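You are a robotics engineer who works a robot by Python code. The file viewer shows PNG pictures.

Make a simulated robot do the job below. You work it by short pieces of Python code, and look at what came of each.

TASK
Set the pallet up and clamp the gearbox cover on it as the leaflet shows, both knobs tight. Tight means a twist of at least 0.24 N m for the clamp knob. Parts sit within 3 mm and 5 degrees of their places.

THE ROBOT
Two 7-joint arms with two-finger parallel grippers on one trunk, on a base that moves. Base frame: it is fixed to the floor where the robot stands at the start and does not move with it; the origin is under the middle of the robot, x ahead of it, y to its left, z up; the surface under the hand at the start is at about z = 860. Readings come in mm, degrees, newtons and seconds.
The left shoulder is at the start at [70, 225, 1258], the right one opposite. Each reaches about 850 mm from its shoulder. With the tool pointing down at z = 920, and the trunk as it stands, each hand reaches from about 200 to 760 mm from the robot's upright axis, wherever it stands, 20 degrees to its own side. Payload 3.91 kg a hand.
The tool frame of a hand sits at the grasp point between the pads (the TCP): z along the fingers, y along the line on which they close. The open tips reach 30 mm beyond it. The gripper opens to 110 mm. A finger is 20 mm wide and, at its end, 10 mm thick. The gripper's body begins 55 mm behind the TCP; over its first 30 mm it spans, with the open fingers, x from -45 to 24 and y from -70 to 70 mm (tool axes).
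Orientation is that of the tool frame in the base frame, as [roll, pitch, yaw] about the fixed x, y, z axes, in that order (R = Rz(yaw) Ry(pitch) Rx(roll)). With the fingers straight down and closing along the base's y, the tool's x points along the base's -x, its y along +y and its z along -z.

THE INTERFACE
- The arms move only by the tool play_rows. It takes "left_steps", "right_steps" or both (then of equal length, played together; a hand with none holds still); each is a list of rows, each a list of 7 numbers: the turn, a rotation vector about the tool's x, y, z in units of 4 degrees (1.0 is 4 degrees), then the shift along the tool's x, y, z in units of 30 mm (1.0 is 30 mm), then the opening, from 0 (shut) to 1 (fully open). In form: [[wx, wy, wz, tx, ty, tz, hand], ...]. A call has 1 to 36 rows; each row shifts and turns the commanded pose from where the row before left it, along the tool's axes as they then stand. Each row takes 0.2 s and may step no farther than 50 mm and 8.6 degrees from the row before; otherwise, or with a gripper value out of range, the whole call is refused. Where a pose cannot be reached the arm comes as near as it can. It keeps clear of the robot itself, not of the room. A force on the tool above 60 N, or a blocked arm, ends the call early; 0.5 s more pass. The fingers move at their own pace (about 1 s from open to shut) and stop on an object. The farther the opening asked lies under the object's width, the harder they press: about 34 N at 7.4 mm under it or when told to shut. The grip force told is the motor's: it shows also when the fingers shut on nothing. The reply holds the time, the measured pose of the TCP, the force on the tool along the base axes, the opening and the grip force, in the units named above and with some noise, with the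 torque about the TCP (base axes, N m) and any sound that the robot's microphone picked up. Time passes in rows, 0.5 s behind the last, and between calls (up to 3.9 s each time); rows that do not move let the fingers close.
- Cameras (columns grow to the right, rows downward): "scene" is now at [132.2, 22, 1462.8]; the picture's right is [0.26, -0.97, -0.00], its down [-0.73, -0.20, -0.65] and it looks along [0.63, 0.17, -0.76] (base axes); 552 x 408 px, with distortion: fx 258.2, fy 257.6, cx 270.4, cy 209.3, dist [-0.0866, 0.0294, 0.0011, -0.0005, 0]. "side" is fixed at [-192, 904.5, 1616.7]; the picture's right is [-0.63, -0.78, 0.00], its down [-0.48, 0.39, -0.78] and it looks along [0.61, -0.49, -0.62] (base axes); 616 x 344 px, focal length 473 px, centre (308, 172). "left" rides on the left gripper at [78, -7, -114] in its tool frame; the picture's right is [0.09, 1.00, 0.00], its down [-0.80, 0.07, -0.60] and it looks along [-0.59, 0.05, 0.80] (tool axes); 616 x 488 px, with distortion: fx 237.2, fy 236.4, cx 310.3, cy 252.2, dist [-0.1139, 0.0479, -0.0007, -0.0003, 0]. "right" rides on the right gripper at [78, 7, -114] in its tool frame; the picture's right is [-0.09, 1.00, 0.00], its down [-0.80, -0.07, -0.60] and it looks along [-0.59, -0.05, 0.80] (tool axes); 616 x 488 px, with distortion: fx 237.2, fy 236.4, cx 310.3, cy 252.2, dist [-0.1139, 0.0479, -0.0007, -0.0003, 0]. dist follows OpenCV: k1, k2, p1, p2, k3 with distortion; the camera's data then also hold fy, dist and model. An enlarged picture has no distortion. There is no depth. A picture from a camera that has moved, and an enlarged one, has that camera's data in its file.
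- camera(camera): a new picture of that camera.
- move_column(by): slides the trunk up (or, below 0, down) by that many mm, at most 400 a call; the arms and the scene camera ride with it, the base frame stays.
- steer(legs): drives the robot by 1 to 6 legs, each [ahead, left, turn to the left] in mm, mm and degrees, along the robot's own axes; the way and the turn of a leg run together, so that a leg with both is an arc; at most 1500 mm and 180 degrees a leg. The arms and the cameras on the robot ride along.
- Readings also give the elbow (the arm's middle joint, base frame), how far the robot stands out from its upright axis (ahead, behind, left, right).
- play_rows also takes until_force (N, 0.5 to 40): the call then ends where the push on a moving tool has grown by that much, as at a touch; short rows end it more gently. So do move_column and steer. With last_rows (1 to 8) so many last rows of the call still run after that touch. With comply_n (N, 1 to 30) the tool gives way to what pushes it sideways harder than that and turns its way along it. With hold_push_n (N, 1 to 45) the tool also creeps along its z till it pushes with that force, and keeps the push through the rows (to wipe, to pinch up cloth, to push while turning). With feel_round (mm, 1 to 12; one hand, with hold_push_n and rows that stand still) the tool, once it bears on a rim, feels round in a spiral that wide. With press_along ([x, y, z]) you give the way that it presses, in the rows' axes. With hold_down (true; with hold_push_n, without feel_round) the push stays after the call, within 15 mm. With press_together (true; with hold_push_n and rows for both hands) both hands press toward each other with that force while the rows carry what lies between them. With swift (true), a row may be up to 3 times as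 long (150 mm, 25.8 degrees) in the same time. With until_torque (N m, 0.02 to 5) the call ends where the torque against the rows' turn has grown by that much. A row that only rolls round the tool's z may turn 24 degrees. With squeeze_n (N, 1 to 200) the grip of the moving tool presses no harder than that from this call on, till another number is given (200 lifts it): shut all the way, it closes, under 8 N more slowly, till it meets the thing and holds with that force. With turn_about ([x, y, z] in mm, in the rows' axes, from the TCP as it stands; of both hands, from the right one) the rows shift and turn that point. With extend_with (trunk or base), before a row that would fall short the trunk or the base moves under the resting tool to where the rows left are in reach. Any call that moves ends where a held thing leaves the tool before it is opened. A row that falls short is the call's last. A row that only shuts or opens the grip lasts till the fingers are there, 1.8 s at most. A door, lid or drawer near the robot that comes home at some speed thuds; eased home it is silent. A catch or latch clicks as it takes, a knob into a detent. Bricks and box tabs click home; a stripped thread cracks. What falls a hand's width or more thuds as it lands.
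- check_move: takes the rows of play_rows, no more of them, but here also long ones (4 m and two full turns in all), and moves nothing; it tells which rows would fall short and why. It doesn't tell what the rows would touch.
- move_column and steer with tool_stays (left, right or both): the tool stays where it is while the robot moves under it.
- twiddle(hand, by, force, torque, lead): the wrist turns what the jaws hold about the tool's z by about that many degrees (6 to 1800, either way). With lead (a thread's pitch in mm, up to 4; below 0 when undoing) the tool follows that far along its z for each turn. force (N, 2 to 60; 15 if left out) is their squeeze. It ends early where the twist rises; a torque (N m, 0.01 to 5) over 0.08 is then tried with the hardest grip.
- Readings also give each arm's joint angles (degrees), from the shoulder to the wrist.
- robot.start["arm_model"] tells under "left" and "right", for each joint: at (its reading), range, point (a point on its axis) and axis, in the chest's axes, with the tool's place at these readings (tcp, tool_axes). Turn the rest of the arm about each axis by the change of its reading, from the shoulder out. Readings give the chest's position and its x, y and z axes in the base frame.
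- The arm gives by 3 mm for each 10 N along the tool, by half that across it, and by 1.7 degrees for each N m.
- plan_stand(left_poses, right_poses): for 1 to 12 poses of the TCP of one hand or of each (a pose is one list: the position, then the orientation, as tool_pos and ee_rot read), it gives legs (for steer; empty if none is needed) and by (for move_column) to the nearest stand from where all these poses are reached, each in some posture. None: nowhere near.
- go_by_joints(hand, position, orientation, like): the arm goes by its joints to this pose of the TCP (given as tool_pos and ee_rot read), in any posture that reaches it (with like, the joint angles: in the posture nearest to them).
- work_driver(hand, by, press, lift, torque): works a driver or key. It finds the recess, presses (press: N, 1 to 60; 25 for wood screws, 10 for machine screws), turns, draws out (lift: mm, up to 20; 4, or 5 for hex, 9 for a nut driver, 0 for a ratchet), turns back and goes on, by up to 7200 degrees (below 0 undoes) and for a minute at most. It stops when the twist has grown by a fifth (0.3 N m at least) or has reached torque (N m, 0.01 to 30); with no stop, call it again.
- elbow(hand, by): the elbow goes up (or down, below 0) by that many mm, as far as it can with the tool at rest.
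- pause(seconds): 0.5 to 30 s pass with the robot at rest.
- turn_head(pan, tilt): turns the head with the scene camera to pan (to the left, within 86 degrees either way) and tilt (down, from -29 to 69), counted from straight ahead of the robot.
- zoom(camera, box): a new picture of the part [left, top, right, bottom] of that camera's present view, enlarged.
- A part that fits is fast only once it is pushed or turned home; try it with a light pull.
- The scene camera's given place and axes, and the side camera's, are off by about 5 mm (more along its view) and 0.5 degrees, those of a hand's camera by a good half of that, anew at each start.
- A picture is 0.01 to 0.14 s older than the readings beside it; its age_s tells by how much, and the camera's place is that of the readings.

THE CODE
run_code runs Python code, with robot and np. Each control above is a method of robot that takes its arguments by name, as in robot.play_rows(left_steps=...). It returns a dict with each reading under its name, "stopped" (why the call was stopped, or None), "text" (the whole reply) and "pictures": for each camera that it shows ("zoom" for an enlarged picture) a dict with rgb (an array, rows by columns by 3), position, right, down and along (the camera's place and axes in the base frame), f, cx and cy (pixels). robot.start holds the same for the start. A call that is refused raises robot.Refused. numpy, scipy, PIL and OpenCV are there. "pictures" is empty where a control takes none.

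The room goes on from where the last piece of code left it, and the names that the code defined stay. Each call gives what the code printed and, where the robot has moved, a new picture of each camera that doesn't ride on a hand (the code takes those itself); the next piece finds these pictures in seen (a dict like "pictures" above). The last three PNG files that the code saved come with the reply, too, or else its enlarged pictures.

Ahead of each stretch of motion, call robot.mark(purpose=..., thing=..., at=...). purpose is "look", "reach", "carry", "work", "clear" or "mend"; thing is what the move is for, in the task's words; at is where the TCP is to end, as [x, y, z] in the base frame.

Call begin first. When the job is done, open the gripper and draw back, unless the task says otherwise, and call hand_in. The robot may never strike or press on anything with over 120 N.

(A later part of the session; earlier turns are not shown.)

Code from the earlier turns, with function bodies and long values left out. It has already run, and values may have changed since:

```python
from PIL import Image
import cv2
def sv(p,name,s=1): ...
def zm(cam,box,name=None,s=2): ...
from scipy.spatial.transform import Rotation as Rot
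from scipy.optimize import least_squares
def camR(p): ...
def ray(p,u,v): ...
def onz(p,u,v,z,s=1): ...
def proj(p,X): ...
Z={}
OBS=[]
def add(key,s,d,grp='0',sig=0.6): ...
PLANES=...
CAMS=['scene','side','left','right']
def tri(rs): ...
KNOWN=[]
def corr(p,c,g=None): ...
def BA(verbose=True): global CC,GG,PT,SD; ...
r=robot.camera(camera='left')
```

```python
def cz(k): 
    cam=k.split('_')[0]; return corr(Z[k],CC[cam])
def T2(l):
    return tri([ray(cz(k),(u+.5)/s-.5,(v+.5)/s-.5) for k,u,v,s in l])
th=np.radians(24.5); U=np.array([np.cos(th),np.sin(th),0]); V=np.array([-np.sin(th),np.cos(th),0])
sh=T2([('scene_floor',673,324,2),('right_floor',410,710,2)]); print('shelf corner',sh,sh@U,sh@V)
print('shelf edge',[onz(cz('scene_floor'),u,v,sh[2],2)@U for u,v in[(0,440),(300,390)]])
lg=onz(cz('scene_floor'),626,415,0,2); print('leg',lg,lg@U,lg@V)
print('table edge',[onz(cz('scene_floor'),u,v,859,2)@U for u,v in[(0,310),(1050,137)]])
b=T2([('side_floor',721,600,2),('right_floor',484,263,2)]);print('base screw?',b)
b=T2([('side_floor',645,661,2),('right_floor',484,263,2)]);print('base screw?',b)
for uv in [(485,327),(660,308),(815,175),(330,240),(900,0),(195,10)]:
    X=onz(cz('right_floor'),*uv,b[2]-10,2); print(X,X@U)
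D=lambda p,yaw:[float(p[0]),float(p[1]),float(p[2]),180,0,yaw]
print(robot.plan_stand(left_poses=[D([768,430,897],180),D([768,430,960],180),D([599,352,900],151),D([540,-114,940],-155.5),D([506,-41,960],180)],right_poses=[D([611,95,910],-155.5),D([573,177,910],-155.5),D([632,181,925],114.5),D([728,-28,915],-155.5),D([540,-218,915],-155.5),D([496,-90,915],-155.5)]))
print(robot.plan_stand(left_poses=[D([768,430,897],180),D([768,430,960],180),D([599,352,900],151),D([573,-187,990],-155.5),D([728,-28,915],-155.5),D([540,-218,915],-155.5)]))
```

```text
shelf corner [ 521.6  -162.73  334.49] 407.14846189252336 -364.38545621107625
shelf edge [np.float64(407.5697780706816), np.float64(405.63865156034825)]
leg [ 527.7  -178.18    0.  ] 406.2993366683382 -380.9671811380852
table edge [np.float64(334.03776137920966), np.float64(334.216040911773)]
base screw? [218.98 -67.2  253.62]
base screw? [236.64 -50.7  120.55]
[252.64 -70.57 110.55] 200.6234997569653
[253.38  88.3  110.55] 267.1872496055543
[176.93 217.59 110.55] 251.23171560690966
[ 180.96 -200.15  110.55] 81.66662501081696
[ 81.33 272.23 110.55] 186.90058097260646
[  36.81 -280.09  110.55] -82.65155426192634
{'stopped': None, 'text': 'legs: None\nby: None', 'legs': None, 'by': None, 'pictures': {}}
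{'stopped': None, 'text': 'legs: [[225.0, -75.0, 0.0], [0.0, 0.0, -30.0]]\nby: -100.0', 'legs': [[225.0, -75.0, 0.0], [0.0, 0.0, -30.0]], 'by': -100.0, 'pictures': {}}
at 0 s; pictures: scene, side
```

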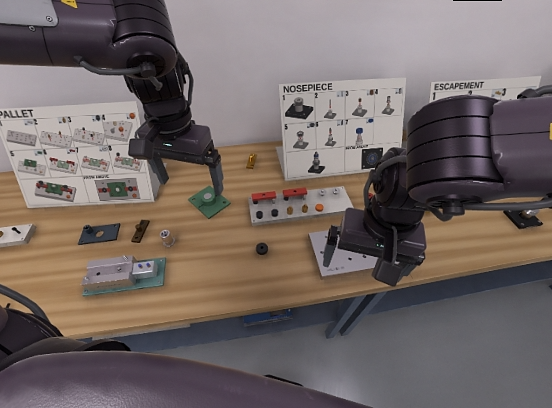

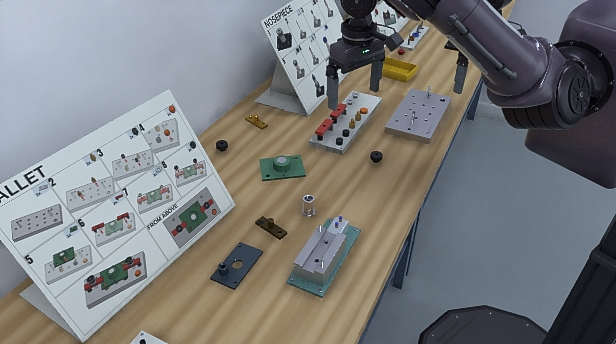

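```python
S0=robot.start['pictures']
sc=corr(S0['scene'],CC['scene']); sd=corr(S0['side'],CC['side'])
def uvz(X): return np.array([X@U,X@V,X[2]])
for n,a,b in [('PAL top right',(136,101),(171,89)),('PAL bot right',(154,202),(236,207)),('NOSE bot left',(284,180),(308,115)),('NOSE top left',(279,83),(261,21))]:
    X=tri([ray(sc,*a),ray(sd,*b)]); print(n,X,uvz(X))
print('table back',uvz(onz(sc,240,146,859)),uvz(onz(sd,210,123,859)))
for n in ['K2','K1','CT','W2','C1','P1','BIG','SL','SR']: print(n,uvz(PT[n]))
AM=robot.start['arm_model']
def fk(hand,q,full=False):
    m=AM[hand]; R=np.eye(3); t=np.zeros(3); P=[];A=[]
    for i in range(7):
        a=np.array(m['axis'][i]);a=a/np.linalg.norm(a); p=np.array(m['point'][i])
        P.append(R@p+t);A.append(R@a)
        Ri=Rot.from_rotvec(a*np.radians(q[i]-m['at'][i])).as_matrix()
        t=R@(p-Ri@p)+t; R=R@Ri
    tcp=R@np.array(m['tcp'])+t; Rt=R@np.array(m['tool_axes']).T
    return (tcp,Rt,np.array(P),np.array(A)) if full else (tcp,Rt)
def Rdown(yaw): return Rot.from_euler('xyz',[180,0,yaw],degrees=True).as_matrix()
def ik5(hand,p,q0,it=80):
    # position + tool straight down, best joint margin; q7 free
    m=AM[hand]; lo,hi=np.array(m['range']).T; q=np.array(q0,float); mid=(lo+hi)/2; hr=(hi-lo)/2
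    for k in range(it):
        tcp,Rt,P,A=fk(hand,q,True)
        ew=np.cross(Rt[:,2],[0,0,-1]); e=np.concatenate([(p-tcp)/300,ew[:2]])
        J=np.concatenate([np.cross(A,tcp-P).T/300,A.T[:2]])[:,:6]
        Jp=J.T@np.linalg.inv(J@J.T+1e-3*np.eye(5))
        n=((q-mid)/hr)[:6]; g=-n**7*0.15*(k<it-10)
        dq=Jp@e+(np.eye(6)-Jp@J)@g
        q[:6]=np.clip(q[:6]+np.degrees(np.clip(dq,-.2,.2)),lo[:6],hi[:6])
    q[6]=0; tcp,Rt,P,A=fk(hand,q,True)
    return q,np.linalg.norm(p-tcp),np.degrees(np.arccos(-Rt[2,2].clip(-1,1))),np.degrees(np.arctan2(Rt[1,0],Rt[0,0])),P[3]
def test(X,Y,H,dz,hand,names):
    Rz=Rot.from_euler('z',H,degrees=True).as_matrix(); o=np.array([X,Y,1258+dz])+Rz@[3.3,0,0]
    for n,z in names:
        p=PT[n].copy();p[2]=z
        q,e,a,y0,el=ik5(hand,Rz.T@(p-o),AM[hand]['at'])
        print(hand,n,z,q.round()[:6],'err %.1f %.1f'%(e,a),'yaw at q7=0: %.0f'%(y0+H),'elbow',(Rz@el+o).round())
allp=[('K2',897),('K2',960),('CT',900),('K1',897),('R1',910),('P1',910),('C1',925),('W2',915),('FL',915),('BR',915),('BIG',915),('SL',950),('SR',950),('SR',990)]
test(160,10,0,0,'left',allp); test(160,10,0,0,'right',allp[2:])
```

```text
PAL top right [ 689.95  568.58 1127.16] [ 863.61  231.27 1127.16]
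PAL bot right [549.73 524.39 860.18] [717.7  249.21 860.18]
NOSE bot left [749.2  144.95 867.95] [ 741.85 -178.79  867.95]
NOSE top left [ 885.42  202.25 1129.75] [ 889.57 -183.14 1129.75]
table back [968.47 -48.67 859.  ] [987.61 -22.21 859.  ]
K2 [877.52  72.49 880.84]
K1 [485.25 -68.03 880.84]
CT [691.26  72.32 887.51]
W2 [ 650.88 -327.83  891.79]
C1 [650.31 -97.5  904.49]
P1 [ 595.51 -166.73  902.79]
BIG [ 400.76 -422.62  880.88]
SL [ 444.04 -247.14  924.71]
SR [ 443.79 -407.55  925.19]
left K2 897 [-66. 147.  15.  57. -29.  44.] err 95.1 9.7 yaw at q7=0: 49 elbow [ 469.  393. 1345.]
left K2 960 [-66. 147.  21.  57. -43.  45.] err 36.3 3.7 yaw at q7=0: 57 elbow [ 470.  391. 1346.]
left CT 900 [-55. 133.  19. 105. -43.  12.] err 0.1 0.0 yaw at q7=0: 41 elbow [ 413.  447. 1364.]
left K1 897 [-66. 147.  45. 130. -51.  -7.] err 36.1 4.2 yaw at q7=0: 2 elbow [ 471.  385. 1352.]
left R1 910 [-66. 147.  43. 114. -51.   5.] err 7.2 0.7 yaw at q7=0: 15 elbow [ 471.  386. 1352.]
left P1 910 [-66. 147.  52. 103. -55.  10.] err 98.5 8.7 yaw at q7=0: 22 elbow [ 471.  384. 1354.]
left C1 925 [-66. 147.  46. 102. -54.  12.] err 24.9 2.4 yaw at q7=0: 24 elbow [ 471.  385. 1352.]
left W2 915 [-66. 147.  57.  77. -56.  23.] err 275.5 18.8 yaw at q7=0: 41 elbow [ 471.  383. 1356.]
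left FL 915 [-66. 147.  66. 113. -57.   6.] err 232.8 17.5 yaw at q7=0: 11 elbow [ 471.  382. 1358.]
left BR 915 [-66. 147.  65.  97. -56.  14.] err 299.8 20.1 yaw at q7=0: 23 elbow [ 471.  382. 1358.]
left BIG 915 [-66. 147.  69.  99. -55.  14.] err 365.4 23.4 yaw at q7=0: 21 elbow [ 471.  382. 1359.]
left SL 950 [-66. 147.  68. 115. -62.   9.] err 169.6 13.3 yaw at q7=0: 8 elbow [ 471.  382. 1359.]
left SR 950 [-66. 147.  70.  96. -60.  17.] err 329.6 20.8 yaw at q7=0: 23 elbow [ 471.  382. 1360.]
left SR 990 [-66. 147.  74.  95. -65.  20.] err 316.9 19.6 yaw at q7=0: 23 elbow [ 470.  381. 1361.]
right CT 900 [ 74. -23. -88.  18. -83. -18.] err 292.6 6.9 yaw at q7=0: -49 elbow [ 487.  -80. 1187.]
right K1 897 [  92.  -14. -111.   91.  -69.    2.] err 0.1 0.0 yaw at q7=0: 15 elbow [ 515. -124. 1264.]
right R1 910 [  91.  -22. -110.   62.  -72.   10.] err 0.1 0.0 yaw at q7=0: -5 elbow [ 501.  -88. 1257.]
right P1 910 [  94.   -7. -113.   74.  -68.   11.] err 0.1 0.0 yaw at q7=0: -7 elbow [ 524. -160. 1274.]
right C1 925 [  91.  -23. -113.   43.  -74.   18.] err 41.2 0.0 yaw at q7=0: -21 elbow [ 498.  -82. 1256.]
right W2 915 [  93.    4. -115.   59.  -70.   15.] err 0.1 0.0 yaw at q7=0: -32 elbow [ 529. -219. 1268.]
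right FL 915 [  98.   31. -116.  124.  -68.   -6.] err 0.1 0.0 yaw at q7=0: 0 elbow [ 494. -354. 1289.]
right BR 915 [  97.   37. -115.  109.  -69.   -1.] err 0.1 0.0 yaw at q7=0: -20 elbow [ 478. -382. 1283.]
right BIG 915 [  96.   56. -114.  120.  -72.   -6.] err 0.1 0.0 yaw at q7=0: -28 elbow [ 410. -456. 1270.]
right SL 950 [ 106.   20. -115.  120.  -66.    4.] err 0.1 0.0 yaw at q7=0: 7 elbow [ 508. -302. 1331.]
right SR 950 [ 105.   47. -117.  116.  -71.    2.] err 0.1 0.0 yaw at q7=0: -23 elbow [ 441. -424. 1305.]
right SR 990 [ 113.   47. -119.  118.  -72.    9.] err 0.1 0.0 yaw at q7=0: -22 elbow [ 432. -423. 1336.]
at 0 s; pictures: none, as the robot has not moved
```

```python
ST=dict(robot.start)
def pose(hand,st=None):
    st=st or ST
    return np.array(st[hand+'_tool_pos'],float),Rot.from_euler('xyz',st[hand+'_ee_rot'],degrees=True).as_matrix()
def longrows(p,R,targets,g=0.5):
    rows=[]
    for p2,R2 in targets:
        w=Rot.from_matrix(R.T@R2).as_rotvec(degrees=True)/4; t=R.T@(p2-p)/30
        rows.append([*map(float,w),*map(float,t),g]); p,R=p2,R2
    return rows
def vcheck(u,v,phi,hand,lst,dz=0):
    H=24.5+phi; o=U*u+V*v+[0,0,dz]; Rz=Rot.from_euler('z',H,degrees=True).as_matrix()
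    tg=[]
    for n,z,yaw in lst:
        p=PT[n].copy();p[2]=z; tg.append((Rz.T@(p-o),Rz.T@Rdown(yaw)))
    r=robot.check_move(**{hand+'_steps':longrows(*pose(hand),tg)}); print(hand,o,H,r['text']); return r
PT['PC']=(PT['FL']+PT['BR'])/2
Ll=[('CT',1000,150.9),('CT',900,150.9),('CT',1000,150.9),('PC',1000,114),('PC',940,114),('PC',1000,114),('K2',1000,114),('K2',897,114),('K2',1000,114),('SL',1000,114),('SL',945,114)]
Rl=[('P1',980,114.5),('P1',908,114.5),('FL',980,114.5),('FL',914,114.5),('R1',908,114.5),('BIG',914,114.5),('C1',980,114.5),('C1',922,114.5),('SL',928,114.5),('C2',922,114.5),('SR',990,24.5),('SR',928,-65.5),('W2',912,-65.5),('K1',897,-65.5),('SR',945,24)]
for s in [(165,-100,-20),(175,-100,-17)]:
    r=vcheck(*s,'left',Ll); vcheck(*s,'right',Rl)
print({k:v for k,v in r.items() if k!='text'})
```

```text
left [191.61 -22.57   0.  ] 4.5 left hand would fall short: row 4, 5, 6, 7, 8, 9, 10, 11 (row 4: joint 1, 2 at its end (1 is at the shoulder); short by 231.0 mm and 18.0 degrees; the last pose is in reach with the trunk moved by 150.0 mm; with extend_with the robot looks for a place from which the rows are in reach)
right [191.61 -22.57   0.  ] 4.5 right hand would fall short: row 5, 7, 8 (row 5: the arm would meet the robot's body; short by 8.0 mm and 0.0 degrees; another posture of the arm reaches the last pose; with extend_with the robot looks for a place from which the rows are in reach)
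left [200.71 -18.42   0.  ] 7.5 left hand would fall short: row 4, 5, 6, 7, 8, 9, 10, 11 (row 4: joint 1, 2 at its end (1 is at the shoulder); short by 256.0 mm and 20.0 degrees; the last pose is in reach with the trunk moved by 150.0 mm; with extend_with the robot looks for a place from which the rows are in reach)
right [200.71 -18.42   0.  ] 7.5 every row is in reach
{'stopped': None, 'left hand would fall short': 'row 4, 5, 6, 7, 8, 9, 10, 11 (row 4: joint 1, 2 at its end (1 is at the shoulder); short by 256.0 mm and 20.0 degrees; the last pose is in reach with the trunk moved by 150.0 mm; with extend_with the robot looks for a place from which the rows are in reach)', 'pictures': {}}
at 0 s; pictures: scene, side
```

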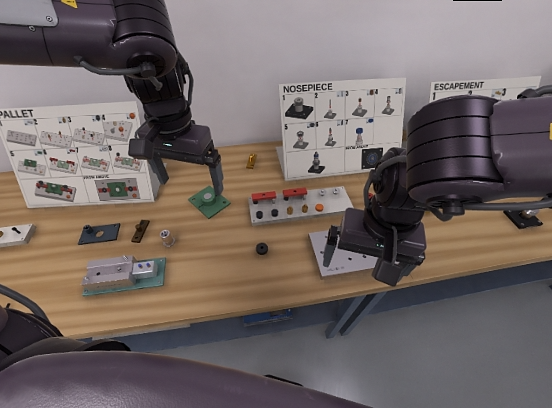

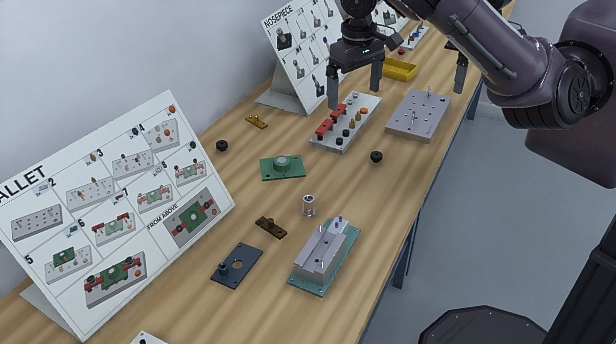

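```python
import io,contextlib,time
def ok(u,v,phi,hand,lst,dz=0):
    with contextlib.redirect_stdout(io.StringIO()): r=vcheck(u,v,phi,hand,lst,dz)
    t=r['text']
    return 'ok' if 'every row' in t else ('alt' if 'another posture' in t else 'NO')
t0=time.time()
for s in [(175,-100,-17),(190,-120,-15),(200,-130,-10),(180,-130,-15),(180,-130,-5),(130,-150,0)]:
  for dz in (0,):
    print(s,dz,'L',[(n,ok(*s,'left',[(n,z,y)],dz)) for n,z,y in[('K2',897,114),('PC',940,114),('SL',945,114)]],'R',[(n,ok(*s,'right',[(n,z,y)],dz)) for n,z,y in[('R1',908,114),('C1',922,114),('BIG',914,114),('K1',897,114)]],round(time.time()-t0))
```

```text
(175, -100, -17) 0 L [('K2', 'alt'), ('PC', 'NO'), ('SL', 'NO')] R [('R1', 'ok'), ('C1', 'ok'), ('BIG', 'ok'), ('K1', 'ok')] 2
(190, -120, -15) 0 L [('K2', 'alt'), ('PC', 'NO'), ('SL', 'NO')] R [('R1', 'ok'), ('C1', 'ok'), ('BIG', 'ok'), ('K1', 'ok')] 4
(200, -130, -10) 0 L [('K2', 'alt'), ('PC', 'NO'), ('SL', 'NO')] R [('R1', 'ok'), ('C1', 'ok'), ('BIG', 'ok'), ('K1', 'ok')] 6
(180, -130, -15) 0 L [('K2', 'alt'), ('PC', 'NO'), ('SL', 'NO')] R [('R1', 'ok'), ('C1', 'NO'), ('BIG', 'ok'), ('K1', 'ok')] 8
(180, -130, -5) 0 L [('K2', 'alt'), ('PC', 'NO'), ('SL', 'NO')] R [('R1', 'ok'), ('C1', 'ok'), ('BIG', 'ok'), ('K1', 'ok')] 10
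(130, -150, 0) 0 L [('K2', 'NO'), ('PC', 'NO'), ('SL', 'NO')] R [('R1', 'ok'), ('C1', 'ok'), ('BIG', 'ok'), ('K1', 'ok')] 12
at 0 s; pictures: scene, side
```

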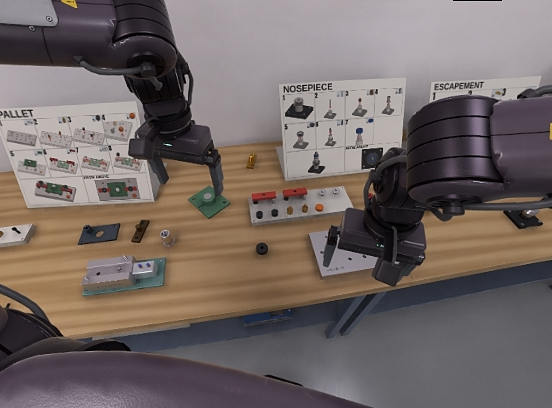

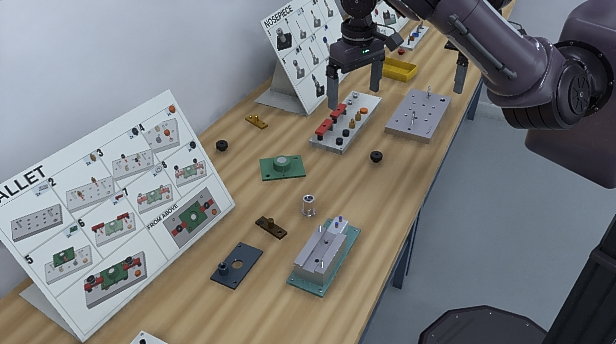

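```python
Rl=[('P1',980,114.5),('P1',908,114.5),('FL',980,114.5),('FL',914,114.5),('R1',908,114.5),('FR',914,114.5),('BIG',914,114.5),('BIG',990,114.5),('CT',990,98),('CT',900,98),('PC',990,151),('PC',935,151),('C1',922,114.5),('SL',1000,114.5),('SL',928,114.5),('C2',922,114.5),('SR',990,24.5),('SR',928,-65.5),('W2',912,-30),('K1',897,0),('SR',945,24)]
def ok2(u,v,phi,dz=0):
    out=[]
    for part in (Rl[:12],Rl[12:]):
        with contextlib.redirect_stdout(io.StringIO()): r=vcheck(u,v,phi,'right',part,dz)
        out.append(r['text'][:130])
    return out
for s in [(150,-60,10),(130,-40,10),(130,-20,5),(130,0,0),(140,30,0),(120,40,0),(150,40,-5),(160,60,-10),(110,-20,10)]:
    print(s,ok2(*s))
```

```text
(150, -60, 10) ['right hand would fall short: row 3, 4, 8, 9, 10, 11, 12 (row 3: joint 4, 5 at its end (1 is at the shoulder); short by 69.0 mm and', 'right hand would fall short: row 2, 3, 5, 6, 7 (row 2: joint 4, 5 at its end (1 is at the shoulder); short by 43.0 mm and 0.0 degr']
(130, -40, 10) ['right hand would fall short: row 3, 4, 5, 6, 9, 10, 11 (row 3: joint 4, 5 at its end (1 is at the shoulder); short by 47.0 mm and ', 'right hand would fall short: row 2, 3, 5, 6, 7 (row 2: joint 4, 5 at its end (1 is at the shoulder); short by 24.0 mm and 0.0 degr']
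(130, -20, 5) ['right hand would fall short: row 3, 9, 10, 11 (row 3: joint 4, 5 at its end (1 is at the shoulder); short by 24.0 mm and 0.0 degre', 'right hand would fall short: row 5, 6 (row 5: joint 3, 5 at its end (1 is at the shoulder); short by 79.0 mm and 22.0 degrees; ano']
(130, 0, 0) ['right hand would fall short: row 9, 10, 11 (row 9: joint 1, 2 at its end (1 is at the shoulder); short by 237.0 mm and 7.0 degrees', 'right hand would fall short: row 5, 6 (row 5: joint 3, 5 at its end (1 is at the shoulder); short by 51.0 mm and 15.0 degrees; ano']
(140, 30, 0) ['right hand would fall short: row 3, 9, 10, 11 (row 3: joint 3, 5 at its end (1 is at the shoulder); short by 21.0 mm and 0.0 degre', 'right hand would fall short: row 5, 6 (row 5: joint 3, 5 at its end (1 is at the shoulder); short by 72.0 mm and 21.0 degrees; ano']
(120, 40, 0) ['right hand would fall short: row 3, 9, 10, 11 (row 3: joint 3, 5 at its end (1 is at the shoulder); short by 16.0 mm and 0.0 degre', 'right hand would fall short: row 5, 6 (row 5: joint 3, 5 at its end (1 is at the shoulder); short by 59.0 mm and 17.0 degrees; ano']
(150, 40, -5) ['right hand would fall short: row 9, 10, 11 (row 9: joint 1, 2 at its end (1 is at the shoulder); short by 232.0 mm and 7.0 degrees', 'right hand would fall short: row 5, 6 (row 5: joint 3, 5 at its end (1 is at the shoulder); short by 42.0 mm and 12.0 degrees; ano']
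(160, 60, -10) ['right hand would fall short: row 9, 10, 11 (row 9: joint 1, 2 at its end (1 is at the shoulder); short by 249.0 mm and 7.0 degrees', 'right hand would fall short: row 5, 6 (row 5: joint 3, 5 at its end (1 is at the shoulder); short by 14.0 mm and 4.0 degrees; anot']
(110, -20, 10) ['right hand would fall short: row 3, 4, 9, 10, 11 (row 3: joint 3, 4, 5 at its end (1 is at the shoulder); short by 35.0 mm and 0.0', 'right hand would fall short: row 5, 6, 7 (row 5: joint 5 at its end (1 is at the shoulder); short by 106.0 mm and 32.0 degrees; an']
at 0 s; pictures: scene, side
```

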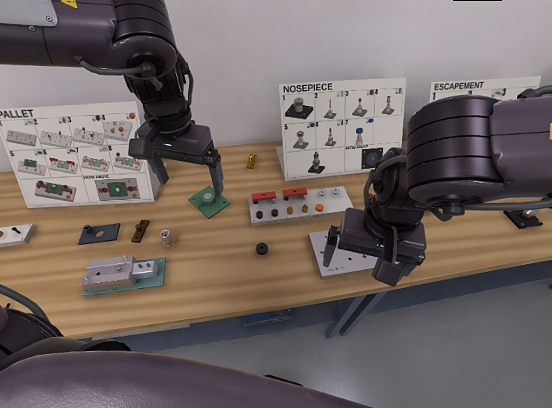

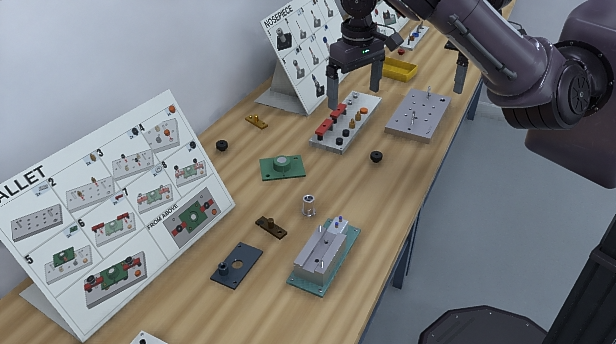

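```python
def rf(u,v,phi,n,z,dz=0):
    H=24.5+phi; o=U*u+V*v+[0,0,dz]; Rz=Rot.from_euler('z',H,degrees=True).as_matrix(); p=PT[n].copy();p[2]=z; return Rz.T@(p-o)
import re
def margin(p,dirn,yaw=100):
    # right arm: go to p in small rows, then on along dirn in 10 mm rows
    p0,R0=pose('right'); a=p-dirn*40; tg=[]
    for i in range(1,13): tg.append((p0+(a-p0)*i/12,Rdown(180+(yaw-180)*i/12)))
    for i in range(1,15): tg.append((a+dirn*10*i,Rdown(yaw)))
    t=robot.check_move(right_steps=longrows(p0,R0,tg))['text']
    if 'every row' in t: return 100
    k=int(re.search(r'row (\d+)',t).group(1)); return (k-13)*10-40
def out(p):
    d=p-[69,-225,0]; d[2]=0; return d/np.linalg.norm(d)
M=np.array([1,-1,1])
for s in [(175,-100,-17),(170,-80,-17),(160,-70,-20),(160,-50,-20),(160,-50,-24.5),(175,-70,-20),(175,-60,-24.5),(150,-70,-15)]:
  for dz in (0,):
    o={}
    for n,z in [('C1',922),('R1',908),('W2',912),('K1',897)]:
        p=rf(*s,n,z,dz); o[n]=margin(p,out(p))
    for n,z in [('BIG',960),('SL',985),('FL',970)]:
        p=rf(*s,n,z,dz); o[n]=margin(p,-out(p))
    for n,z in [('K2',897),('PC',930),('PC',980),('SL',960)]:
        p=rf(*s,n,z,dz)*M; o['L'+n+str(z)]=margin(p,out(p))
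    print(s,dz,o)
```

```text
(175, -100, -17) 0 {'C1': 10, 'R1': 20, 'W2': 100, 'K1': 40, 'BIG': 30, 'SL': 60, 'FL': 20, 'LK2897': 30, 'LPC930': 20, 'LPC980': 30, 'LSL960': 100}
(170, -80, -17) 0 {'C1': 20, 'R1': 30, 'W2': 100, 'K1': 70, 'BIG': 40, 'SL': 60, 'FL': 20, 'LK2897': 30, 'LPC930': 0, 'LPC980': 10, 'LSL960': 100}
(160, -70, -20) 0 {'C1': 0, 'R1': 20, 'W2': 100, 'K1': 50, 'BIG': 70, 'SL': 70, 'FL': 50, 'LK2897': 30, 'LPC930': 20, 'LPC980': 20, 'LSL960': 100}
(160, -50, -20) 0 {'C1': 20, 'R1': 40, 'W2': 100, 'K1': 80, 'BIG': 80, 'SL': 70, 'FL': 50, 'LK2897': 30, 'LPC930': -10, 'LPC980': 0, 'LSL960': 90}
(160, -50, -24.5) 0 {'C1': -20, 'R1': 0, 'W2': 80, 'K1': 40, 'BIG': 90, 'SL': 90, 'FL': 60, 'LK2897': 40, 'LPC930': 30, 'LPC980': 30, 'LSL960': 100}
(175, -70, -20) 0 {'C1': 10, 'R1': 20, 'W2': 100, 'K1': 60, 'BIG': 50, 'SL': 60, 'FL': 30, 'LK2897': 40, 'LPC930': 10, 'LPC980': 20, 'LSL960': 100}
(175, -60, -24.5) 0 {'C1': -20, 'R1': 0, 'W2': 100, 'K1': 40, 'BIG': 70, 'SL': 80, 'FL': 50, 'LK2897': 60, 'LPC930': 30, 'LPC980': 40, 'LSL960': 100}
(150, -70, -15) 0 {'C1': 30, 'R1': 50, 'W2': 100, 'K1': 90, 'BIG': 60, 'SL': 60, 'FL': 40, 'LK2897': 0, 'LPC930': -20, 'LPC980': -10, 'LSL960': 80}
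at 0 s; pictures: scene, side
```

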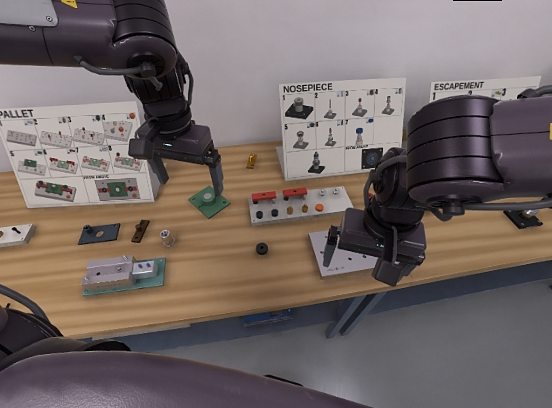

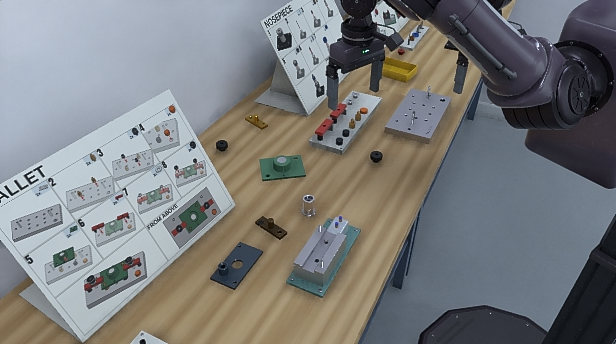

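```python
A_=-V; B_=U
def ab(X,o): d=X-o; return np.array([d@A_,d@B_,d[2]])
for n in PLANES['pal']+['SL','SR']: print(n,ab(PT[n],PT['PC'])/1.004)
to=(PT['tFL']+PT['tBR']+PT['tFR']+PT['tBL'])/4
for n in PLANES['tray']+PLANES['ts']+PLANES['C']+['R1','R2','P1','P2','PL','W1','W2']: print(n,ab(PT[n],to)/1.004)
def crop(p,X,r=25,s=8):
    u,v=proj(p,X); u0,v0=int(u-r),int(v-r)
    return Image.fromarray(p['rgb']).crop((u0,v0,u0+2*r,v0+2*r)).resize((2*r*s,2*r*s),Image.LANCZOS)
def sheet(ims,name,nc=3):
    w=max(i.width for i in ims);h=max(i.height for i in ims); nr=(len(ims)+nc-1)//nc
    S=Image.new('RGB',(w*nc,h*nr))
    for k,i in enumerate(ims): S.paste(i,(k%nc*w,k//nc*h))
    S.save(name)
def circ(c,r,n=48,R=np.eye(3)):
    t=np.linspace(0,2*np.pi,n+1); return np.asarray(c)+np.stack([r*np.cos(t),r*np.sin(t),0*t],1)@R.T
def over(p,X,curves,r=30,s=8,gam=1.0):
    u,v=proj(p,X); u0,v0=int(u-r),int(v-r)
    im=np.array(crop(p,X,r,s)); im=(255*(im/255.)**gam).astype(np.uint8)
    for c in curves:
        for q in (proj(p,c)-[u0,v0]+.5)*s-.5: cv2.circle(im,(int(q[0]*16),int(q[1]*16)),16,(0,255,255),-1,cv2.LINE_AA,4)
    return Image.fromarray(im)
def at(n,z): return np.array([PT[n][0],PT[n][1],z])
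p=cz('side_tray'); t=to[2]; pc=cz('side_cov'); pp=cz('side_pal')
sheet([over(p,at('P1',t+14),[circ(at('P1',t),9),circ(at('P1',t+14),9),circ(at('P1',t+14),5),circ(at('P1',t+28),2.5)]),
over(p,at('PL',t+5),[circ(at('PL',t),12),circ(at('PL',t+10),12)]),
over(p,at('W1',t+10),[circ(at('W1',t+13),12),circ(at('W1',t+10),12),circ(at('W1',t),7)]),
over(pc,at('K2',870),[circ(at('K2',880.8),16),circ(at('K2',866.8),16),circ(at('K2',858.8),9)],r=40,s=6,gam=.6),
over(pp,at('SL',905),[circ(at('SL',880.9),4),circ(at('SL',924.9),3)],r=40,s=6),
over(p,at('C1',893)-A_*20,[circ(at('C1',t)-A_*26,7),circ(at('C1',t+30),4.5),[at('C1a',t+20),at('C1d',t+20)]],r=40,s=6)],'a.png')
Z['right_fing']=zm('right',[180,180,460,330],'b.png',2)
```

```text
cBL [-124.75   65.38   -0.  ]
cFL [-125.14  -64.68    0.01]
cFR [124.53 -65.2   -0.  ]
cBR [125.63  65.19  -0.  ]
BLL [-79.95  45.1   -0.  ]
BL [-39.9   30.08   0.  ]
BM [ 0.2  30.21 -0.  ]
BR [40.15 30.16 -0.  ]
BRR [80.16 45.02  0.  ]
ML [-39.99  -0.04  -0.  ]
MR [39.93  0.03 -0.  ]
FL [-40.15 -30.16   0.  ]
FM [ -0.15 -30.1   -0.  ]
FR [ 39.85 -30.06   0.  ]
HL [-106.18   -0.03    0.  ]
HR [105.93  -0.16  -0.  ]
BIG [ 94.67 -43.19  -0.  ]
SL [-80.11  -0.09  43.66]
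SR [79.66 -0.34 44.13]
tBL [-155.25   50.44   -0.  ]
tFL [-155.12  -49.94   -0.  ]
tFR [154.98 -50.57   0.  ]
tBR [155.39  50.07   0.  ]
tsBL [-149.31   44.19    0.35]
tsFL [-149.35  -44.      0.35]
tsFR [149.14 -44.32   0.35]
tsBR [149.49  44.14   0.36]
C1 [-109.26   24.68   29.59]
C2 [-14.02  24.43  29.59]
C1a [-145.11   35.99   29.59]
C1b [-73.06  35.58  29.59]
C1c [-73.58  13.82  29.59]
C1d [-145.24   14.13   29.6 ]
C2a [-50.44  35.8   29.59]
C2b [21.93 35.22 29.59]
C2c [22.08 14.17 29.59]
C2d [-50.3   14.45  29.6 ]
R1 [-130.4   -30.17   13.38]
R2 [-85.14 -30.15  13.38]
P1 [-40.3  -29.91  27.89]
P2 [  5.03 -29.99  27.89]
PL [ 49.66 -30.39   9.52]
W1 [74.94 24.94 16.94]
W2 [120.16  25.24  16.94]
at 0 s; pictures: a.png, b.png
```

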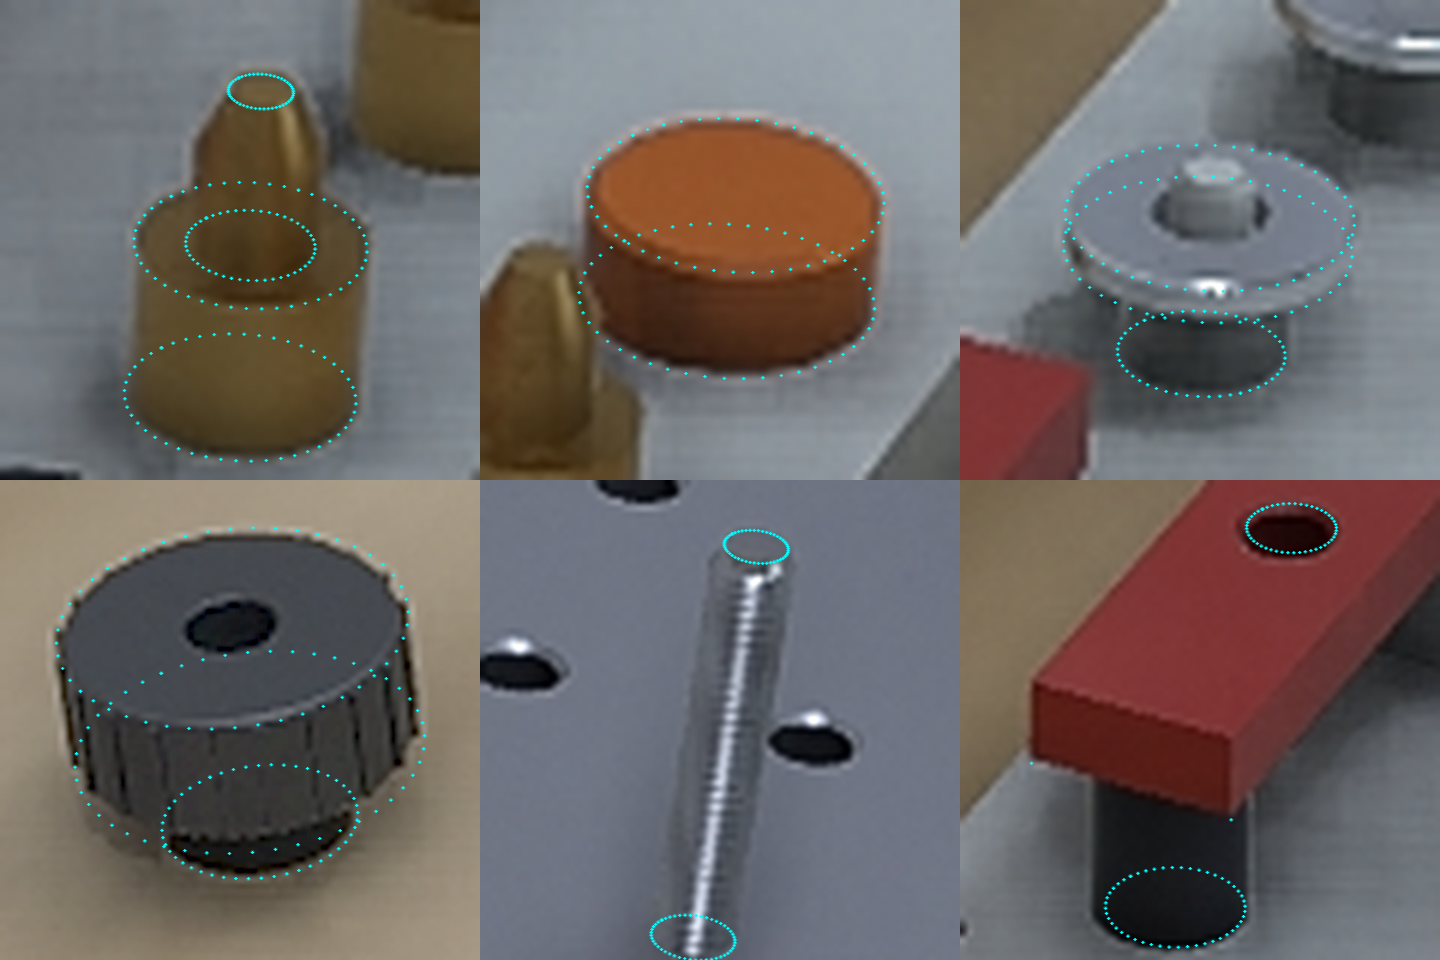

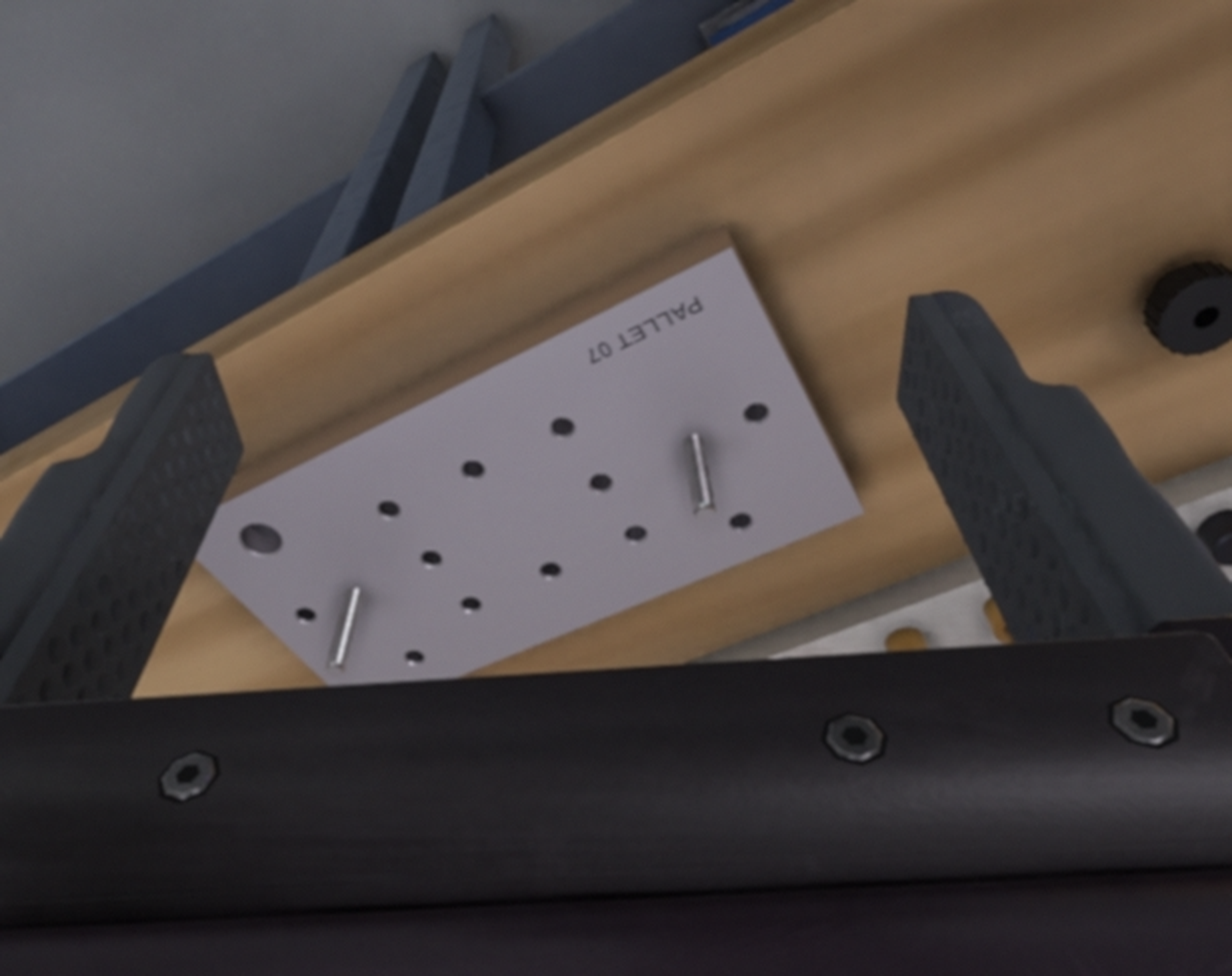

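```python
Z['right_fl']=zm('right',[195,210,255,265]); Z['right_fr']=zm('right',[370,195,430,250])
sheet([Image.fromarray((255*(Z[k]['rgb']/255.)**.7).astype(np.uint8)).crop((100,50,500,450)).resize((800,800),Image.LANCZOS) for k in('right_fl','right_fr')],'a.png',2)
p0,R0=pose('right')
for name,p in (('raw',Z['right_fing']),('corr',cz('right_fing'))):
    print(name,R0.T@(p['position']-p0))
    for (u,v),y in [((211,355),-55),((243,451),-55),((910,296),55),((897,398),55)]:
        o,d=ray(p,(u+.5)/2-.5,(v+.5)/2-.5); o=R0.T@(o-p0); d=R0.T@d
        print(o+d*(30-o[2])/d[2], o+d*(y-o[1])/d[1])
print(np.round(R0.T@camR(Z['right_fing']),4).tolist())
```

```text
raw [  78.61    5.76 -113.67]
[  2.31 -60.13  30.  ] [  8.25 -55.    18.81]
[-17.07 -60.31  30.  ] [ -9.39 -55.    18.46]
[ 3.19 53.36 30.  ] [ 0.59 55.   34.95]
[-15.89  53.37  30.  ] [-19.13  55.    34.93]
corr [  80.83    7.92 -112.91]
[  4.74 -57.99  30.  ] [  8.2  -55.    23.51]
[-14.58 -58.22  30.  ] [ -9.94 -55.    23.05]
[ 5.45 55.01 30.  ] [ 5.46 55.   29.98]
[-13.57  54.99  30.  ] [-13.59  55.    30.04]
[[-0.0858, -0.801, -0.5925], [0.9963, -0.0695, -0.0503], [-0.0009, -0.5947, 0.804]]
at 0 s; pictures: a.png
```

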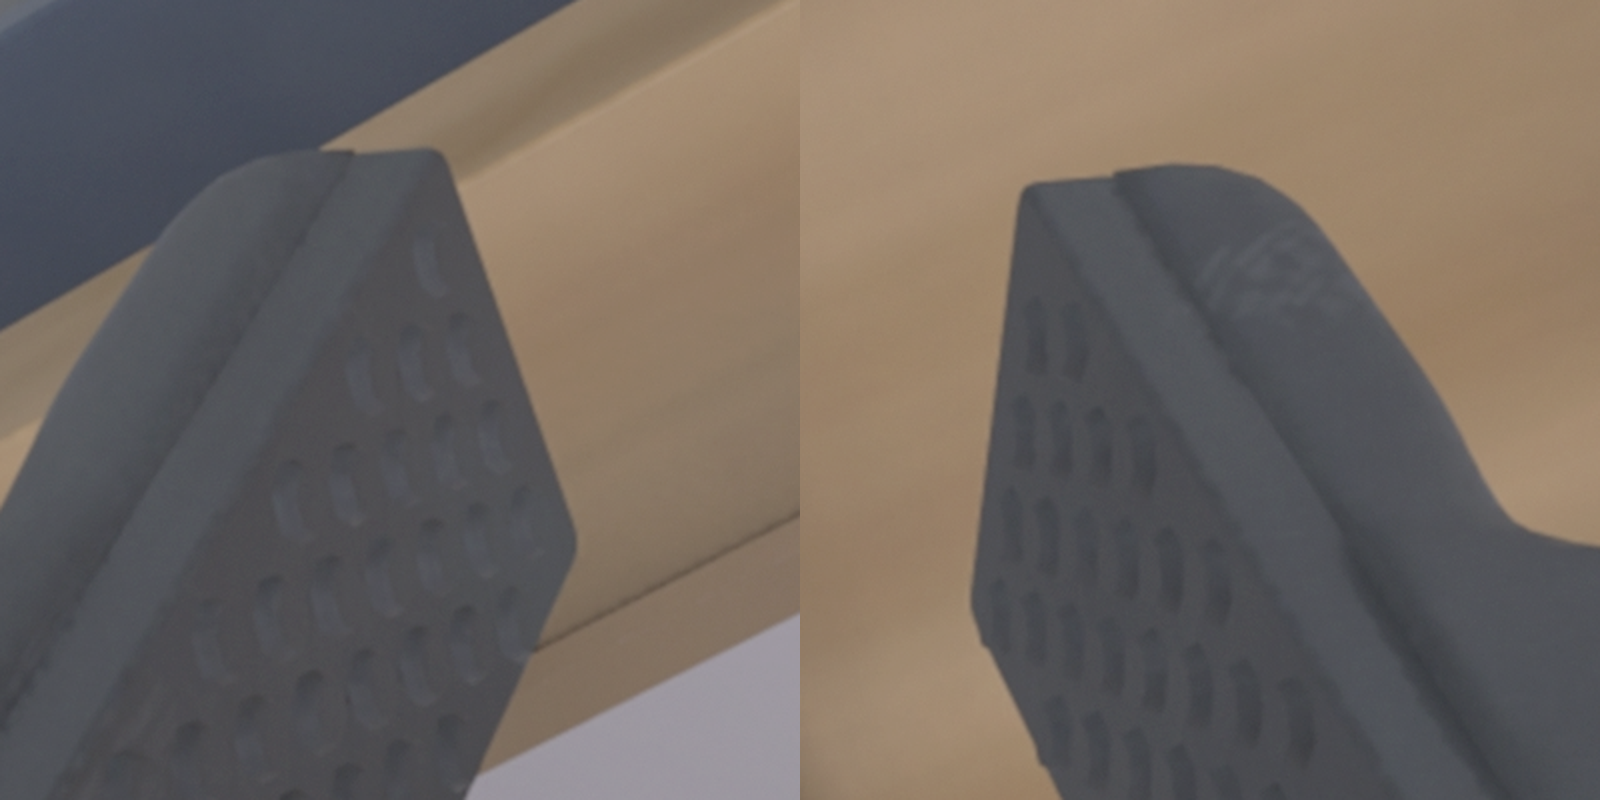

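```python
for s in [(100,-80,-3),(110,-80,-8),(120,-70,-8),(95,-100,0),(115,-90,-5),(125,-50,-10)]:
    o={}
    for n,z in [('C1',922),('R1',908),('W2',912),('K1',897)]:
        p=rf(*s,n,z); o[n]=margin(p,out(p))
    for n,z in [('BIG',960),('SL',995),('SR',995),('FL',980)]:
        p=rf(*s,n,z); o[n]=margin(p,-out(p))
    print(s,o)
# world model: rescale about the right camera and fit rigid poses
cR=cz('right_pal')['position']; W={n:cR+(X-cR)/1.0043 for n,X in PT.items()}
PALM=dict(cBL=(-125,65),cFL=(-125,-65),cFR=(125,-65),cBR=(125,65),BLL=(-80,45),BL=(-40,30),BM=(0,30),BR=(40,30),BRR=(80,45),ML=(-40,0),MR=(40,0),FL=(-40,-30),FM=(0,-30),FR=(40,-30),HL=(-106,0),HR=(106,0),BIG=(95,-43))
TRM=dict(tBL=(-155,50),tFL=(-155,-50),tFR=(155,-50),tBR=(155,50),tsBL=(-149,44),tsFL=(-149,-44),tsFR=(149,-44),tsBR=(149,44),R1=(-130,-30),R2=(-85,-30),P1=(-40,-30),P2=(5,-30),PL=(50,-30),W1=(75,25),W2=(120,25),C1=(-109,25),C2=(-14,25))
COVM=dict(ch1=(-40,-30),ch2=(40,30),cc1=(-55,-43),cc2=(55,-43),cc3=(55,43),cc4=(-55,43))
Rz=lambda a:Rot.from_euler('z',a,degrees=True).as_matrix()
def fit2(M,z):
    f=lambda x:np.concatenate([(Rz(x[2])@[*M[n],0])[:2]+x[:2]-W[n][:2] for n in M])
    s=least_squares(f,[600,0,-70]); print(s.x,np.abs(s.fun).max()); return [np.array([*s.x[:2],z]),s.x[2]]
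FR={'pal':fit2(PALM,W['FL'][2]),'tray':fit2(TRM,W['tFL'][2]),'cov':fit2(COVM,W['cc1'][2])}
print(FR,W['K1'],W['K2'],W['CT'])
for n in COVM: print(n,Rz(FR['cov'][1]).T@(W[n]-FR['cov'][0]))
```

```text
(100, -80, -3) {'C1': 60, 'R1': 90, 'W2': 100, 'K1': 100, 'BIG': 40, 'SL': 60, 'SR': 80, 'FL': 30}
(110, -80, -8) {'C1': 40, 'R1': 60, 'W2': 100, 'K1': 100, 'BIG': 60, 'SL': 70, 'SR': 80, 'FL': 40}
(120, -70, -8) {'C1': 50, 'R1': 80, 'W2': 100, 'K1': 100, 'BIG': 60, 'SL': 60, 'SR': 80, 'FL': 40}
(95, -100, 0) {'C1': 60, 'R1': 90, 'W2': 100, 'K1': 100, 'BIG': 30, 'SL': 60, 'SR': 60, 'FL': 30}
(115, -90, -5) {'C1': 50, 'R1': 80, 'W2': 100, 'K1': 100, 'BIG': 50, 'SL': 60, 'SR': 70, 'FL': 30}
(125, -50, -10) {'C1': 60, 'R1': 80, 'W2': 100, 'K1': 100, 'BIG': 70, 'SL': 60, 'SR': 90, 'FL': 40}
[ 538.93 -113.67  -65.61] 0.5292629290083823
[653.45  70.31 -65.54] 0.4880813640065753
[ 597.68  350.61 -119.1 ] 0.38926410200349437
{'pal': [array([ 538.93, -113.67,  882.23]), np.float64(-65.60712137634653)], 'tray': [array([653.45,  70.31, 876.15]), np.float64(-65.54182805570812)], 'cov': [array([597.68, 350.61, 865.9 ]), np.float64(-119.09856781462986)]} [468.99 138.44 882.18] [766.39 427.73 882.19] [597.7  350.67 888.83]
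ch1 [-39.99 -30.16  -0.01]
ch2 [40.16 29.94 -0.  ]
cc1 [-54.86 -42.78   0.  ]
cc2 [ 55.12 -42.84  -0.01]
cc3 [55.1  42.69  0.  ]
cc4 [-55.53  43.15   0.01]
at 0 s; pictures: scene, side
```

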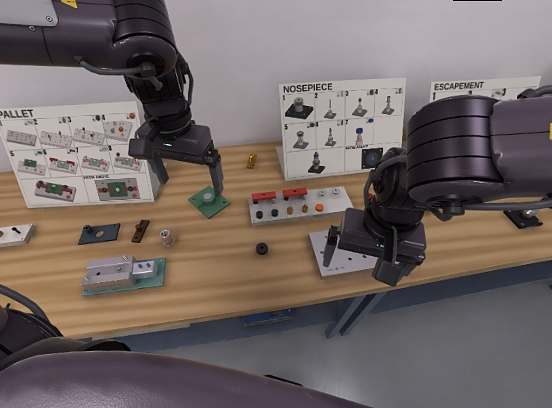

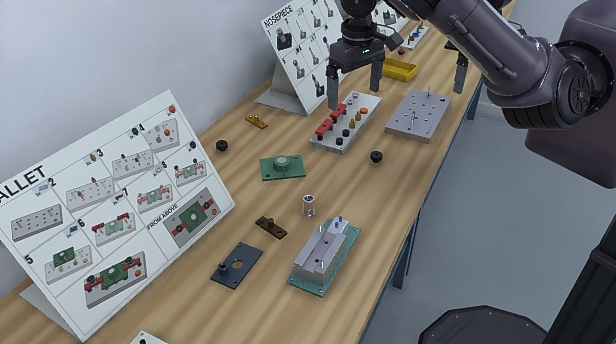

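```python
def L2W(fr,a,b,z=0): o,t=FR[fr]; return o+Rz(t)@np.array([a,b,z],float)
def W2L(fr,X): o,t=FR[fr]; return (np.asarray(X)-o)@Rz(t)
def show(r):
    global ST
    ST=r
    print('t',r['time_s'],'stop',r['stopped'],'pos',r['right_tool_pos'],'rot',r['right_ee_rot'],'F',r['right_ft_force'],'T',r['right_ft_torque'],'w',r['right_width'],'gf',r['right_finger_force'],'q',r['right_joint angles'])
    ex={k:v for k,v in r.items() if k not in robot.start}
    if ex: print(ex)
GR=[110.]
def mkrows(way,R1=None,w=None,vmax=38,acc=16,blend=25,rspan=(0,1),wspan=(0,.7),start=None):
    p0,R0=start or pose('right'); R1=R0 if R1 is None else R1; w0=GR[0]; w=w0 if w is None else w
    P=[p0]+[np.array(x,float) for x in way]; pts=[P[0]]
    for i in range(1,len(P)-1):
        a,b,c=P[i-1:i+2]; la,lc=np.linalg.norm(a-b),np.linalg.norm(c-b)
        s=b+(a-b)/la*min(blend,la*.5); e=b+(c-b)/lc*min(blend,lc*.5)
        pts+=[(1-t)**2*s+2*t*(1-t)*b+t*t*e for t in np.linspace(0,1,12)]
    pts=np.array(pts+[P[-1]]); S=np.concatenate([[0],np.cumsum(np.linalg.norm(np.diff(pts,axis=0),axis=1))]); L=max(S[-1],1e-6)
    rv=Rot.from_matrix(R0.T@R1).as_rotvec() if not isinstance(R1,tuple) else None
    if rv is None:
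        dy,Rf=R1; rest=Rot.from_matrix((Rz(dy)@R0).T@Rf).as_rotvec(); Rof=lambda f:Rz(dy*f)@R0@Rot.from_rotvec(rest*f).as_matrix()
    else: Rof=lambda f:R0@Rot.from_rotvec(rv*f).as_matrix()
    v=min(vmax,np.sqrt(L*acc)); ta=v/acc; T=L/v+ta; n=max(1,int(np.ceil(T)))
    while True:
        rows=[];p,R=p0,R0;good=True
        for k in range(1,n+1):
            t=T*k/n; s=.5*acc*t*t if t<ta else (L-.5*acc*(T-t)**2 if t>T-ta else v*(t-ta/2))
            q=np.array([np.interp(s,S,pts[:,j]) for j in range(3)])
            f=np.clip((k/n-rspan[0])/(rspan[1]-rspan[0]),0,1); Rk=Rof(f)
            g=w0+(w-w0)*np.clip((k/n-wspan[0])/(wspan[1]-wspan[0]),0,1)
            r=Rot.from_matrix(R.T@Rk).as_rotvec(degrees=True)
            if np.linalg.norm(r)>8.4: good=False
            rows.append([*map(float,r/4),*map(float,R.T@(q-p)/30),float(np.clip(g/110,0,1))]); p,R=q,Rk
        if good: return rows
        n+=1
def play(rows,**k):
    r=robot.play_rows(right_steps=rows,**k); GR[0]=rows[-1][6]*110; show(r); return r
def mark(pu,th,at): robot.mark(purpose=pu,thing=th,at=[float(x) for x in at])
UP=np.array([0,0,1.]); YB=114.4
tgt=L2W('tray',-40,-30,32)
mark('reach','first locating pin',tgt)
r=robot.steer(legs=[[132.4,-24.1,15.5]]); show(r); print(r['text'])
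rows=mkrows([tgt+UP*70,tgt+UP*38],Rdown(YB),34,rspan=(0,.9)); print(len(rows),robot.check_move(right_steps=rows)['text'])
```

```text
t 2.1 stop None pos [509.0, 20.0, 1081.0] rot [-179.9, -0.2, -164.4] F [0.1, 0.6, 0.8] T [-0.01, 0.01, -0.01] w 110.3 gf 0.0 q [138.7, 24.0, -122.1, 125.5, -56.8, 30.3, -172.1]
time_s: 2.1
left_tool_pos: [478.9, 370.9, 1136.7]
left_ee_rot: [-179.9, -0.2, -164.4]
left_ft_force: [-0.9, -1.1, -0.6]
left_ft_torque: [-0.02, 0.01, 0.02]
left_width: 109.9
left_finger_force: 0.1
left_joint angles: [-26.2, 135.4, 36.1, 114.9, -71.5, 35.8, 145.4]
left_elbow: [193.6, 456.0, 1451.4]
right_tool_pos: [509.0, 20.0, 1081.0]
right_ee_rot: [-179.9, -0.2, -164.4]
right_ft_force: [0.1, 0.6, 0.8]
right_ft_torque: [-0.01, 0.01, -0.01]
right_width: 110.3
right_finger_force: 0.0
right_joint angles: [138.7, 24.0, -122.1, 125.5, -56.8, 30.3, -172.1]
right_elbow: [478.4, -251.6, 1461.0]
trunk travel left (down, up): [-753.0, 187.0]
robot x, y, heading: [132.4, -4.9, 15.2]
stands out: [486.0, 265.0, 509.0, 403.0]
chest position: [138.6, -3.3, 1258.4]
chest axes: [[0.963, 0.2693, -0.0041], [-0.2693, 0.963, -0.0009], [0.0037, 0.0019, 1.0]]
head pan, tilt: [15.2, 49.4]
11 every row is in reach
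at 2 s; pictures: scene, side
```

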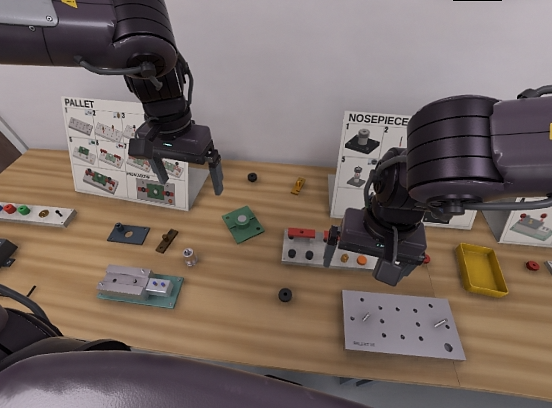

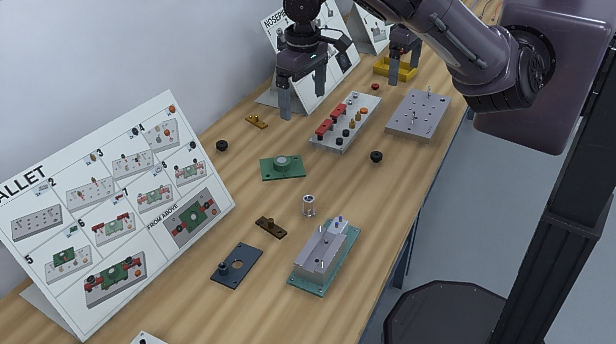

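```python
play(rows)
def hz(box=(170,110,450,310)): return zm('right',box)
h=hz(); sv(h,'a.png',2)
p0,R0=pose('right'); print(R0.T@(h['position']-p0),h['f'])
```

```text
t 5.4 stop None pos [608.2, 92.9, 948.7] rot [-180.0, 0.1, 114.4] F [-0.2, -0.7, 0.2] T [0.01, -0.01, 0.01] w 33.7 gf 0.2 q [108.6, 10.4, -123.2, 91.7, -59.8, 17.1, -108.2]
{"right joints allow a turn about the tool's z of": [290.0, -80.0]}
[  77.52    7.8  -113.14] 490.6
at 5 s; pictures: scene, side, a.png
```

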